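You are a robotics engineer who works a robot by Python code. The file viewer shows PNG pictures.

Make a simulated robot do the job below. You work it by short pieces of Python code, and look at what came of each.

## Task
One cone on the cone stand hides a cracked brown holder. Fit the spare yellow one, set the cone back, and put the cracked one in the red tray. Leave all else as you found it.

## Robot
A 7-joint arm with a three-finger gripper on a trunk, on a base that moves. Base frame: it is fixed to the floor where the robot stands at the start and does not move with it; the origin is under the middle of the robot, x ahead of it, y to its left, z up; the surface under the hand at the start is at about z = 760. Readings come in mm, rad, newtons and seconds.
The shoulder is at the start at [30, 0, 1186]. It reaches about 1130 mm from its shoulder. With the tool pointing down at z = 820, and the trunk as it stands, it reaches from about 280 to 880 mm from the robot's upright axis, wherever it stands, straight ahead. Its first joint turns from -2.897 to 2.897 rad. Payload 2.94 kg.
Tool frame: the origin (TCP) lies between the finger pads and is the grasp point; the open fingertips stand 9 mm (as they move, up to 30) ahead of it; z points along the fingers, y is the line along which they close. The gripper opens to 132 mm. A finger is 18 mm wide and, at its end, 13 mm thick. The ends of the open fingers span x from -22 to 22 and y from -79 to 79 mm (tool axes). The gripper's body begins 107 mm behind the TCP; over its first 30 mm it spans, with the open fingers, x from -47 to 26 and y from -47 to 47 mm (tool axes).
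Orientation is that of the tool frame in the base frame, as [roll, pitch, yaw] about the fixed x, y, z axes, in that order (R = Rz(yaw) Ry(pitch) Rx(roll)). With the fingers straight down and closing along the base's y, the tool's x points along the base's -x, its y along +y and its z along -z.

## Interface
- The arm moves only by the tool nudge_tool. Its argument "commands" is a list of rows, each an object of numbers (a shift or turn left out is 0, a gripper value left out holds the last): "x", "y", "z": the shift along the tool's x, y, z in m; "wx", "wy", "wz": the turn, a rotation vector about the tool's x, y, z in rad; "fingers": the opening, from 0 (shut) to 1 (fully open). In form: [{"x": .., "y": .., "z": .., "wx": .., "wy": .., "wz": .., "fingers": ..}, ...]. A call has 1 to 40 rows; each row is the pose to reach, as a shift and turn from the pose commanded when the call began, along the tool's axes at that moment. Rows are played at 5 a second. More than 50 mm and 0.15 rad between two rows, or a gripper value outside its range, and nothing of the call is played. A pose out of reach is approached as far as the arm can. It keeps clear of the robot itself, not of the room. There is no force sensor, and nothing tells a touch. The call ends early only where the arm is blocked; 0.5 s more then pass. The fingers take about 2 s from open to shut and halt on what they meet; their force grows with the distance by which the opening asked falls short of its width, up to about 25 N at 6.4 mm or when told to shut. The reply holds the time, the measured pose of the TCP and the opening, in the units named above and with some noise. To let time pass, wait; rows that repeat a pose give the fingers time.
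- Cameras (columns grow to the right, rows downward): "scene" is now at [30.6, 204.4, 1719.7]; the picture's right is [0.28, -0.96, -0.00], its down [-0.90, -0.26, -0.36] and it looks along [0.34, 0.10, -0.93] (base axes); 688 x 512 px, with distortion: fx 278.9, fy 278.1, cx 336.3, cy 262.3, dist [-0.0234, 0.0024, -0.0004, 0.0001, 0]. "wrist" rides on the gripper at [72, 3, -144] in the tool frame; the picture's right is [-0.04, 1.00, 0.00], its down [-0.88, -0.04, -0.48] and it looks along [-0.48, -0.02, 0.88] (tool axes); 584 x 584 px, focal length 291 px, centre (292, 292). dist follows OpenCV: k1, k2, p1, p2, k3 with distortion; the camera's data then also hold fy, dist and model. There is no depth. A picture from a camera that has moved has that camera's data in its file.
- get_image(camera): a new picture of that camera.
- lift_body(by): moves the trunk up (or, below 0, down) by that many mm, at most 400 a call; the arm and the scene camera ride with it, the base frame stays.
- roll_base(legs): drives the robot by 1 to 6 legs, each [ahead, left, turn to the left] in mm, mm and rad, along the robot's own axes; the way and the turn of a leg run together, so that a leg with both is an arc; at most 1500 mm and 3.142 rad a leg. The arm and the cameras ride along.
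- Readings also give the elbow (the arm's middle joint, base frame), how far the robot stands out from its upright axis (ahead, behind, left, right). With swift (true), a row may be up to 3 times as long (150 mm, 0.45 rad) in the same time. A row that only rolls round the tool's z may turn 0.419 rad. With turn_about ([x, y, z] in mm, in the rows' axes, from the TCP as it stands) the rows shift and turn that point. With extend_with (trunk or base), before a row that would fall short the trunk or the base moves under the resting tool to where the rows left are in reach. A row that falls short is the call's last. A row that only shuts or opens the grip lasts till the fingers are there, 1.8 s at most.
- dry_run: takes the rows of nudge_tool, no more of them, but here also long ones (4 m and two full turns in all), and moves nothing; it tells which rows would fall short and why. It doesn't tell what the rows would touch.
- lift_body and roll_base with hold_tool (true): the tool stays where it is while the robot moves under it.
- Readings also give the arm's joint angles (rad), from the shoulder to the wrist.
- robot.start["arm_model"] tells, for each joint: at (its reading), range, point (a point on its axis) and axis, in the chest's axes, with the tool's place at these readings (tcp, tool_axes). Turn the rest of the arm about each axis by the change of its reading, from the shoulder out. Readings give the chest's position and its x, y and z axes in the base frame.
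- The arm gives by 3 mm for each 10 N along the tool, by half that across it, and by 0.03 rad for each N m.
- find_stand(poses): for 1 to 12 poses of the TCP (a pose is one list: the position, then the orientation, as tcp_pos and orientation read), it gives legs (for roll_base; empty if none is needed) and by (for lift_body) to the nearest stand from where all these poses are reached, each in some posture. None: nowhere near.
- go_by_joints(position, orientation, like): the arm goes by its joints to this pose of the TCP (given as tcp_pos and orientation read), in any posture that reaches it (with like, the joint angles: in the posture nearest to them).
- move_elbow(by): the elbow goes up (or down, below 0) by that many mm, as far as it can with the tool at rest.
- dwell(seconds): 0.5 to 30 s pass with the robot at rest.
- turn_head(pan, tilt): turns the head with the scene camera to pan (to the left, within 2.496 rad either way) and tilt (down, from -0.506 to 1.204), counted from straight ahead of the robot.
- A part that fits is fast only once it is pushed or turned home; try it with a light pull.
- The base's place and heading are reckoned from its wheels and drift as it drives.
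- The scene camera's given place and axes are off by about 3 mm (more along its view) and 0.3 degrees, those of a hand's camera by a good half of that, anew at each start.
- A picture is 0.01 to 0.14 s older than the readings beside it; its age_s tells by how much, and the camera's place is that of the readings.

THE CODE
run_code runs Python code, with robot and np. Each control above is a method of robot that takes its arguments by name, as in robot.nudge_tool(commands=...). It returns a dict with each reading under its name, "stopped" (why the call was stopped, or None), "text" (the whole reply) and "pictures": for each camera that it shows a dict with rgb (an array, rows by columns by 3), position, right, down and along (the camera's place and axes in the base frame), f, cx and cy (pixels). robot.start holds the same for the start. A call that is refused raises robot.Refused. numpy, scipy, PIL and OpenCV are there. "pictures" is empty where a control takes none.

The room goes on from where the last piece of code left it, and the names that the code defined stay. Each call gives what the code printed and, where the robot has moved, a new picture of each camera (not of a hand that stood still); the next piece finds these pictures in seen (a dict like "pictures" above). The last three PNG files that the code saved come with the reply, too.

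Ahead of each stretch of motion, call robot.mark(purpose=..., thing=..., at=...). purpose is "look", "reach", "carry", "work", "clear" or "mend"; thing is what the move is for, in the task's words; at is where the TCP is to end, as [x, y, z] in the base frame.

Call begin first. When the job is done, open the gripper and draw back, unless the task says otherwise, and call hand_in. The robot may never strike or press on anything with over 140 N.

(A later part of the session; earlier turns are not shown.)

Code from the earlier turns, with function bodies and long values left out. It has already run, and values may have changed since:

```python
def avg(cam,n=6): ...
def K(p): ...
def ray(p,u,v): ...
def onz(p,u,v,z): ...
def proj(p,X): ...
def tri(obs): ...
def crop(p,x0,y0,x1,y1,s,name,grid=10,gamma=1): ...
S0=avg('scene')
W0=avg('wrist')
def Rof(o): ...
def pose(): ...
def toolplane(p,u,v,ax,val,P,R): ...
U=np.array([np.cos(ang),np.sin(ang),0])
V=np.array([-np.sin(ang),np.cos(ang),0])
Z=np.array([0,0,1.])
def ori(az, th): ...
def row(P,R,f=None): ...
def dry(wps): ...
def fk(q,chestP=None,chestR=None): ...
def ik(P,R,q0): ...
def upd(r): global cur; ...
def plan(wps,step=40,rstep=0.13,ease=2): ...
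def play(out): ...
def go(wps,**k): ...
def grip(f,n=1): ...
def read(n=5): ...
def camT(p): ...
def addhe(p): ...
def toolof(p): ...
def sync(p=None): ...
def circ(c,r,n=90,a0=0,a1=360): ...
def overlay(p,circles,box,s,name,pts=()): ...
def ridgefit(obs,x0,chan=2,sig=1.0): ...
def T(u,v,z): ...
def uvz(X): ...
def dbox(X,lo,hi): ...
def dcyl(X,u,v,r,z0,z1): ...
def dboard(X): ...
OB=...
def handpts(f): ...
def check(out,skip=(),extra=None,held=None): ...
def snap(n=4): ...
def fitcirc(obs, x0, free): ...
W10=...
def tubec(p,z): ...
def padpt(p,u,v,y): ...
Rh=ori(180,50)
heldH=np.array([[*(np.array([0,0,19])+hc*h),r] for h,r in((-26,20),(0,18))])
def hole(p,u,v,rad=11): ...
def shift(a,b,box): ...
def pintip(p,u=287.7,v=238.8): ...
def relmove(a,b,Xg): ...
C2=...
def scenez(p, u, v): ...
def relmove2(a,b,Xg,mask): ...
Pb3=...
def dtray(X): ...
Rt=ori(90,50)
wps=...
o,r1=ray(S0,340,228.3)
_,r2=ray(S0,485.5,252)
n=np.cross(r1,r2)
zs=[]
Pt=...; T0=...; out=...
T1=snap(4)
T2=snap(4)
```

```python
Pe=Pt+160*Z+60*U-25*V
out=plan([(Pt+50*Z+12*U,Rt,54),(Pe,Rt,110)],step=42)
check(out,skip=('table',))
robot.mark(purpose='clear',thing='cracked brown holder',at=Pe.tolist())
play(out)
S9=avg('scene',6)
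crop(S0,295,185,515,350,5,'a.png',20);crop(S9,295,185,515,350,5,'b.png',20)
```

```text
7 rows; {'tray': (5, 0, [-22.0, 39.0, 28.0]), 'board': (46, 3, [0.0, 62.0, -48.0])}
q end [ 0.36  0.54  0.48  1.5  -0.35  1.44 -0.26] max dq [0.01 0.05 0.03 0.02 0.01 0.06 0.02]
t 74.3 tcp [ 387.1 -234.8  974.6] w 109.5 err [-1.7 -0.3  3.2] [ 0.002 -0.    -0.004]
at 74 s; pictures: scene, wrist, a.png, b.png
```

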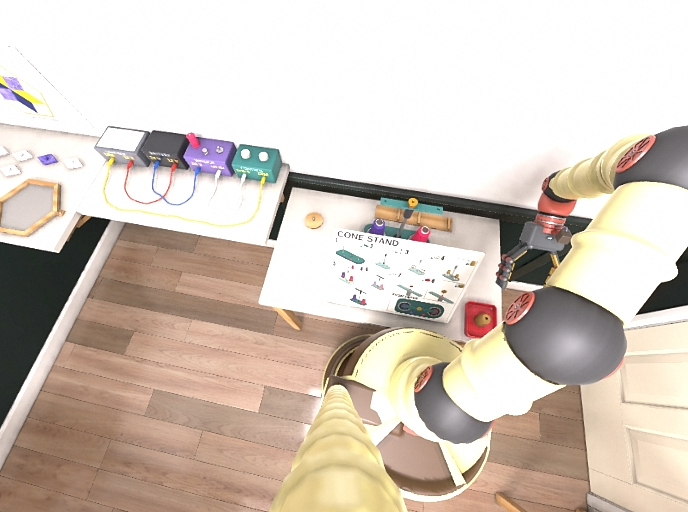

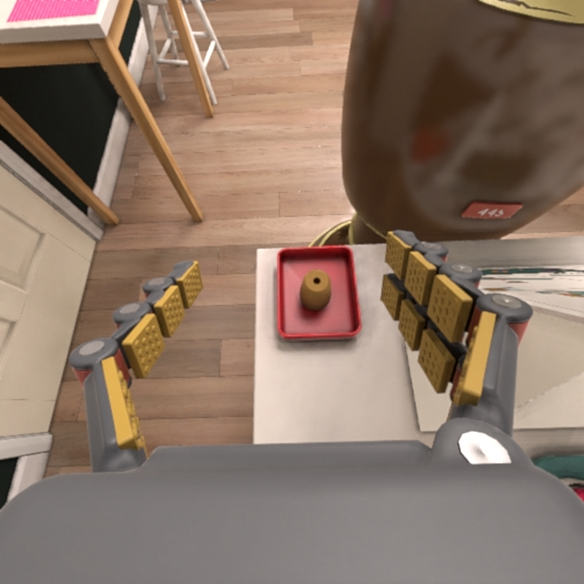

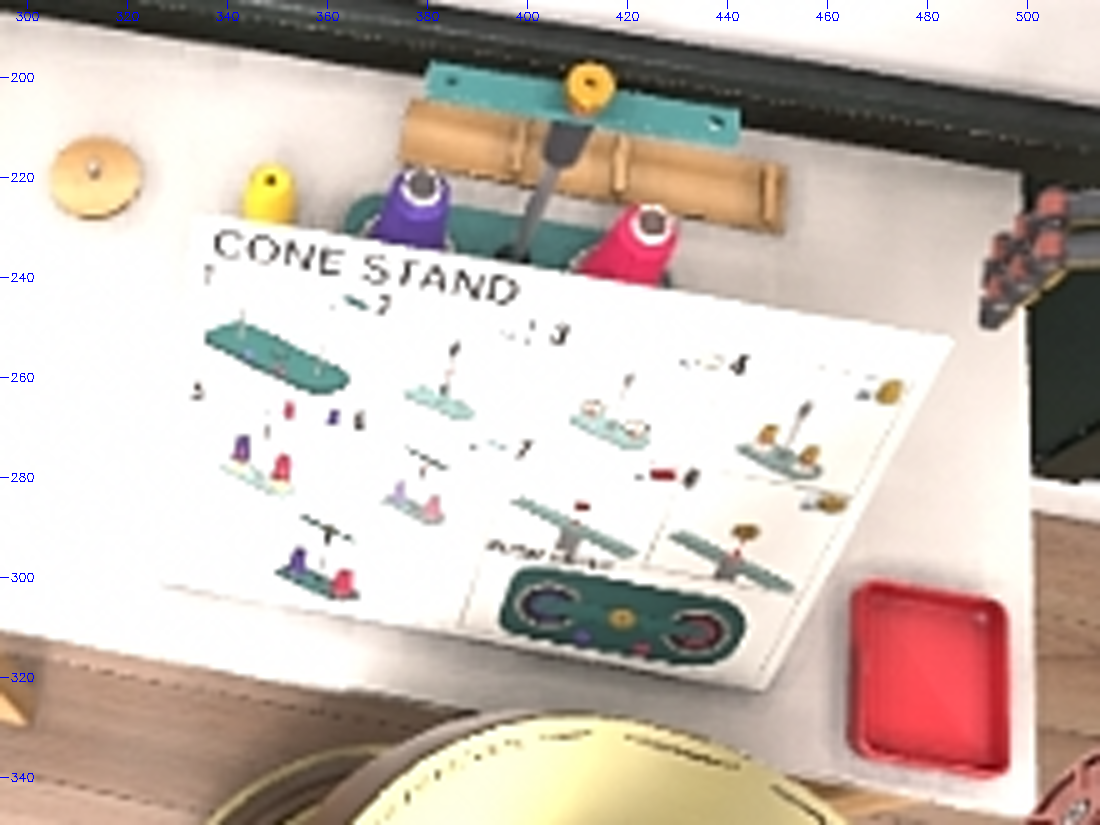

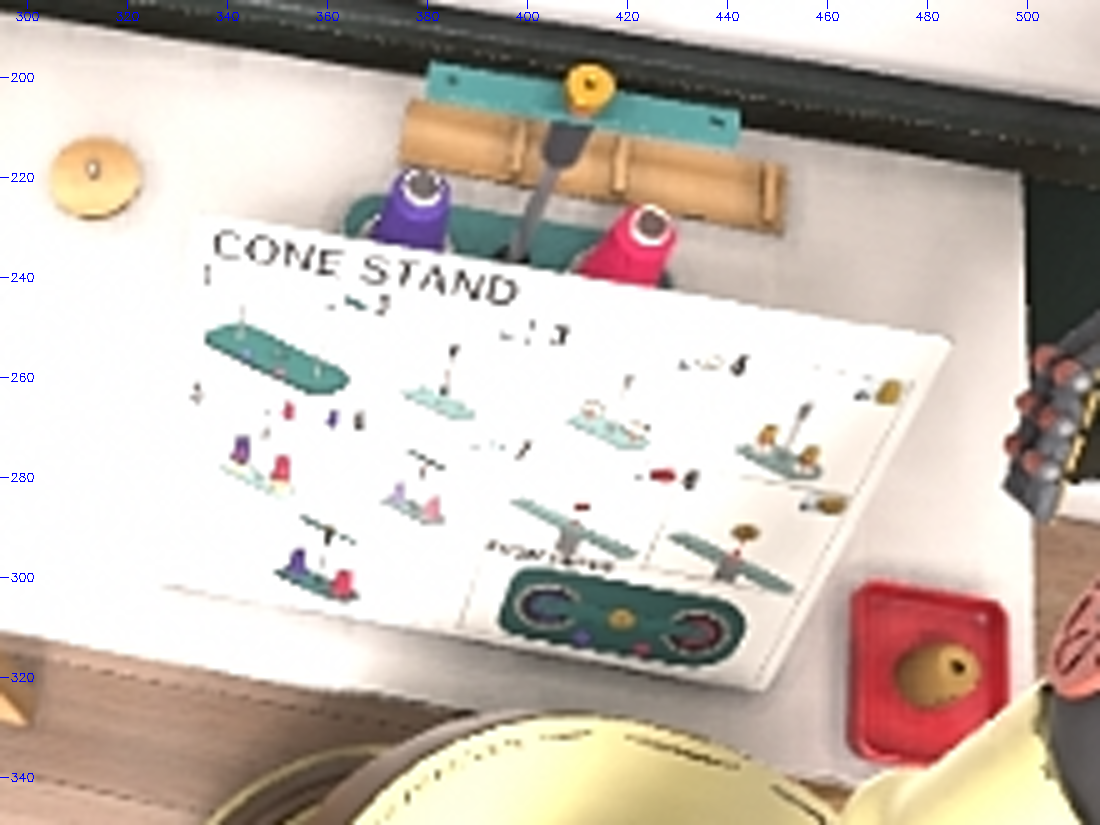

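Request:
hand_in()

```text
Handed in.
```

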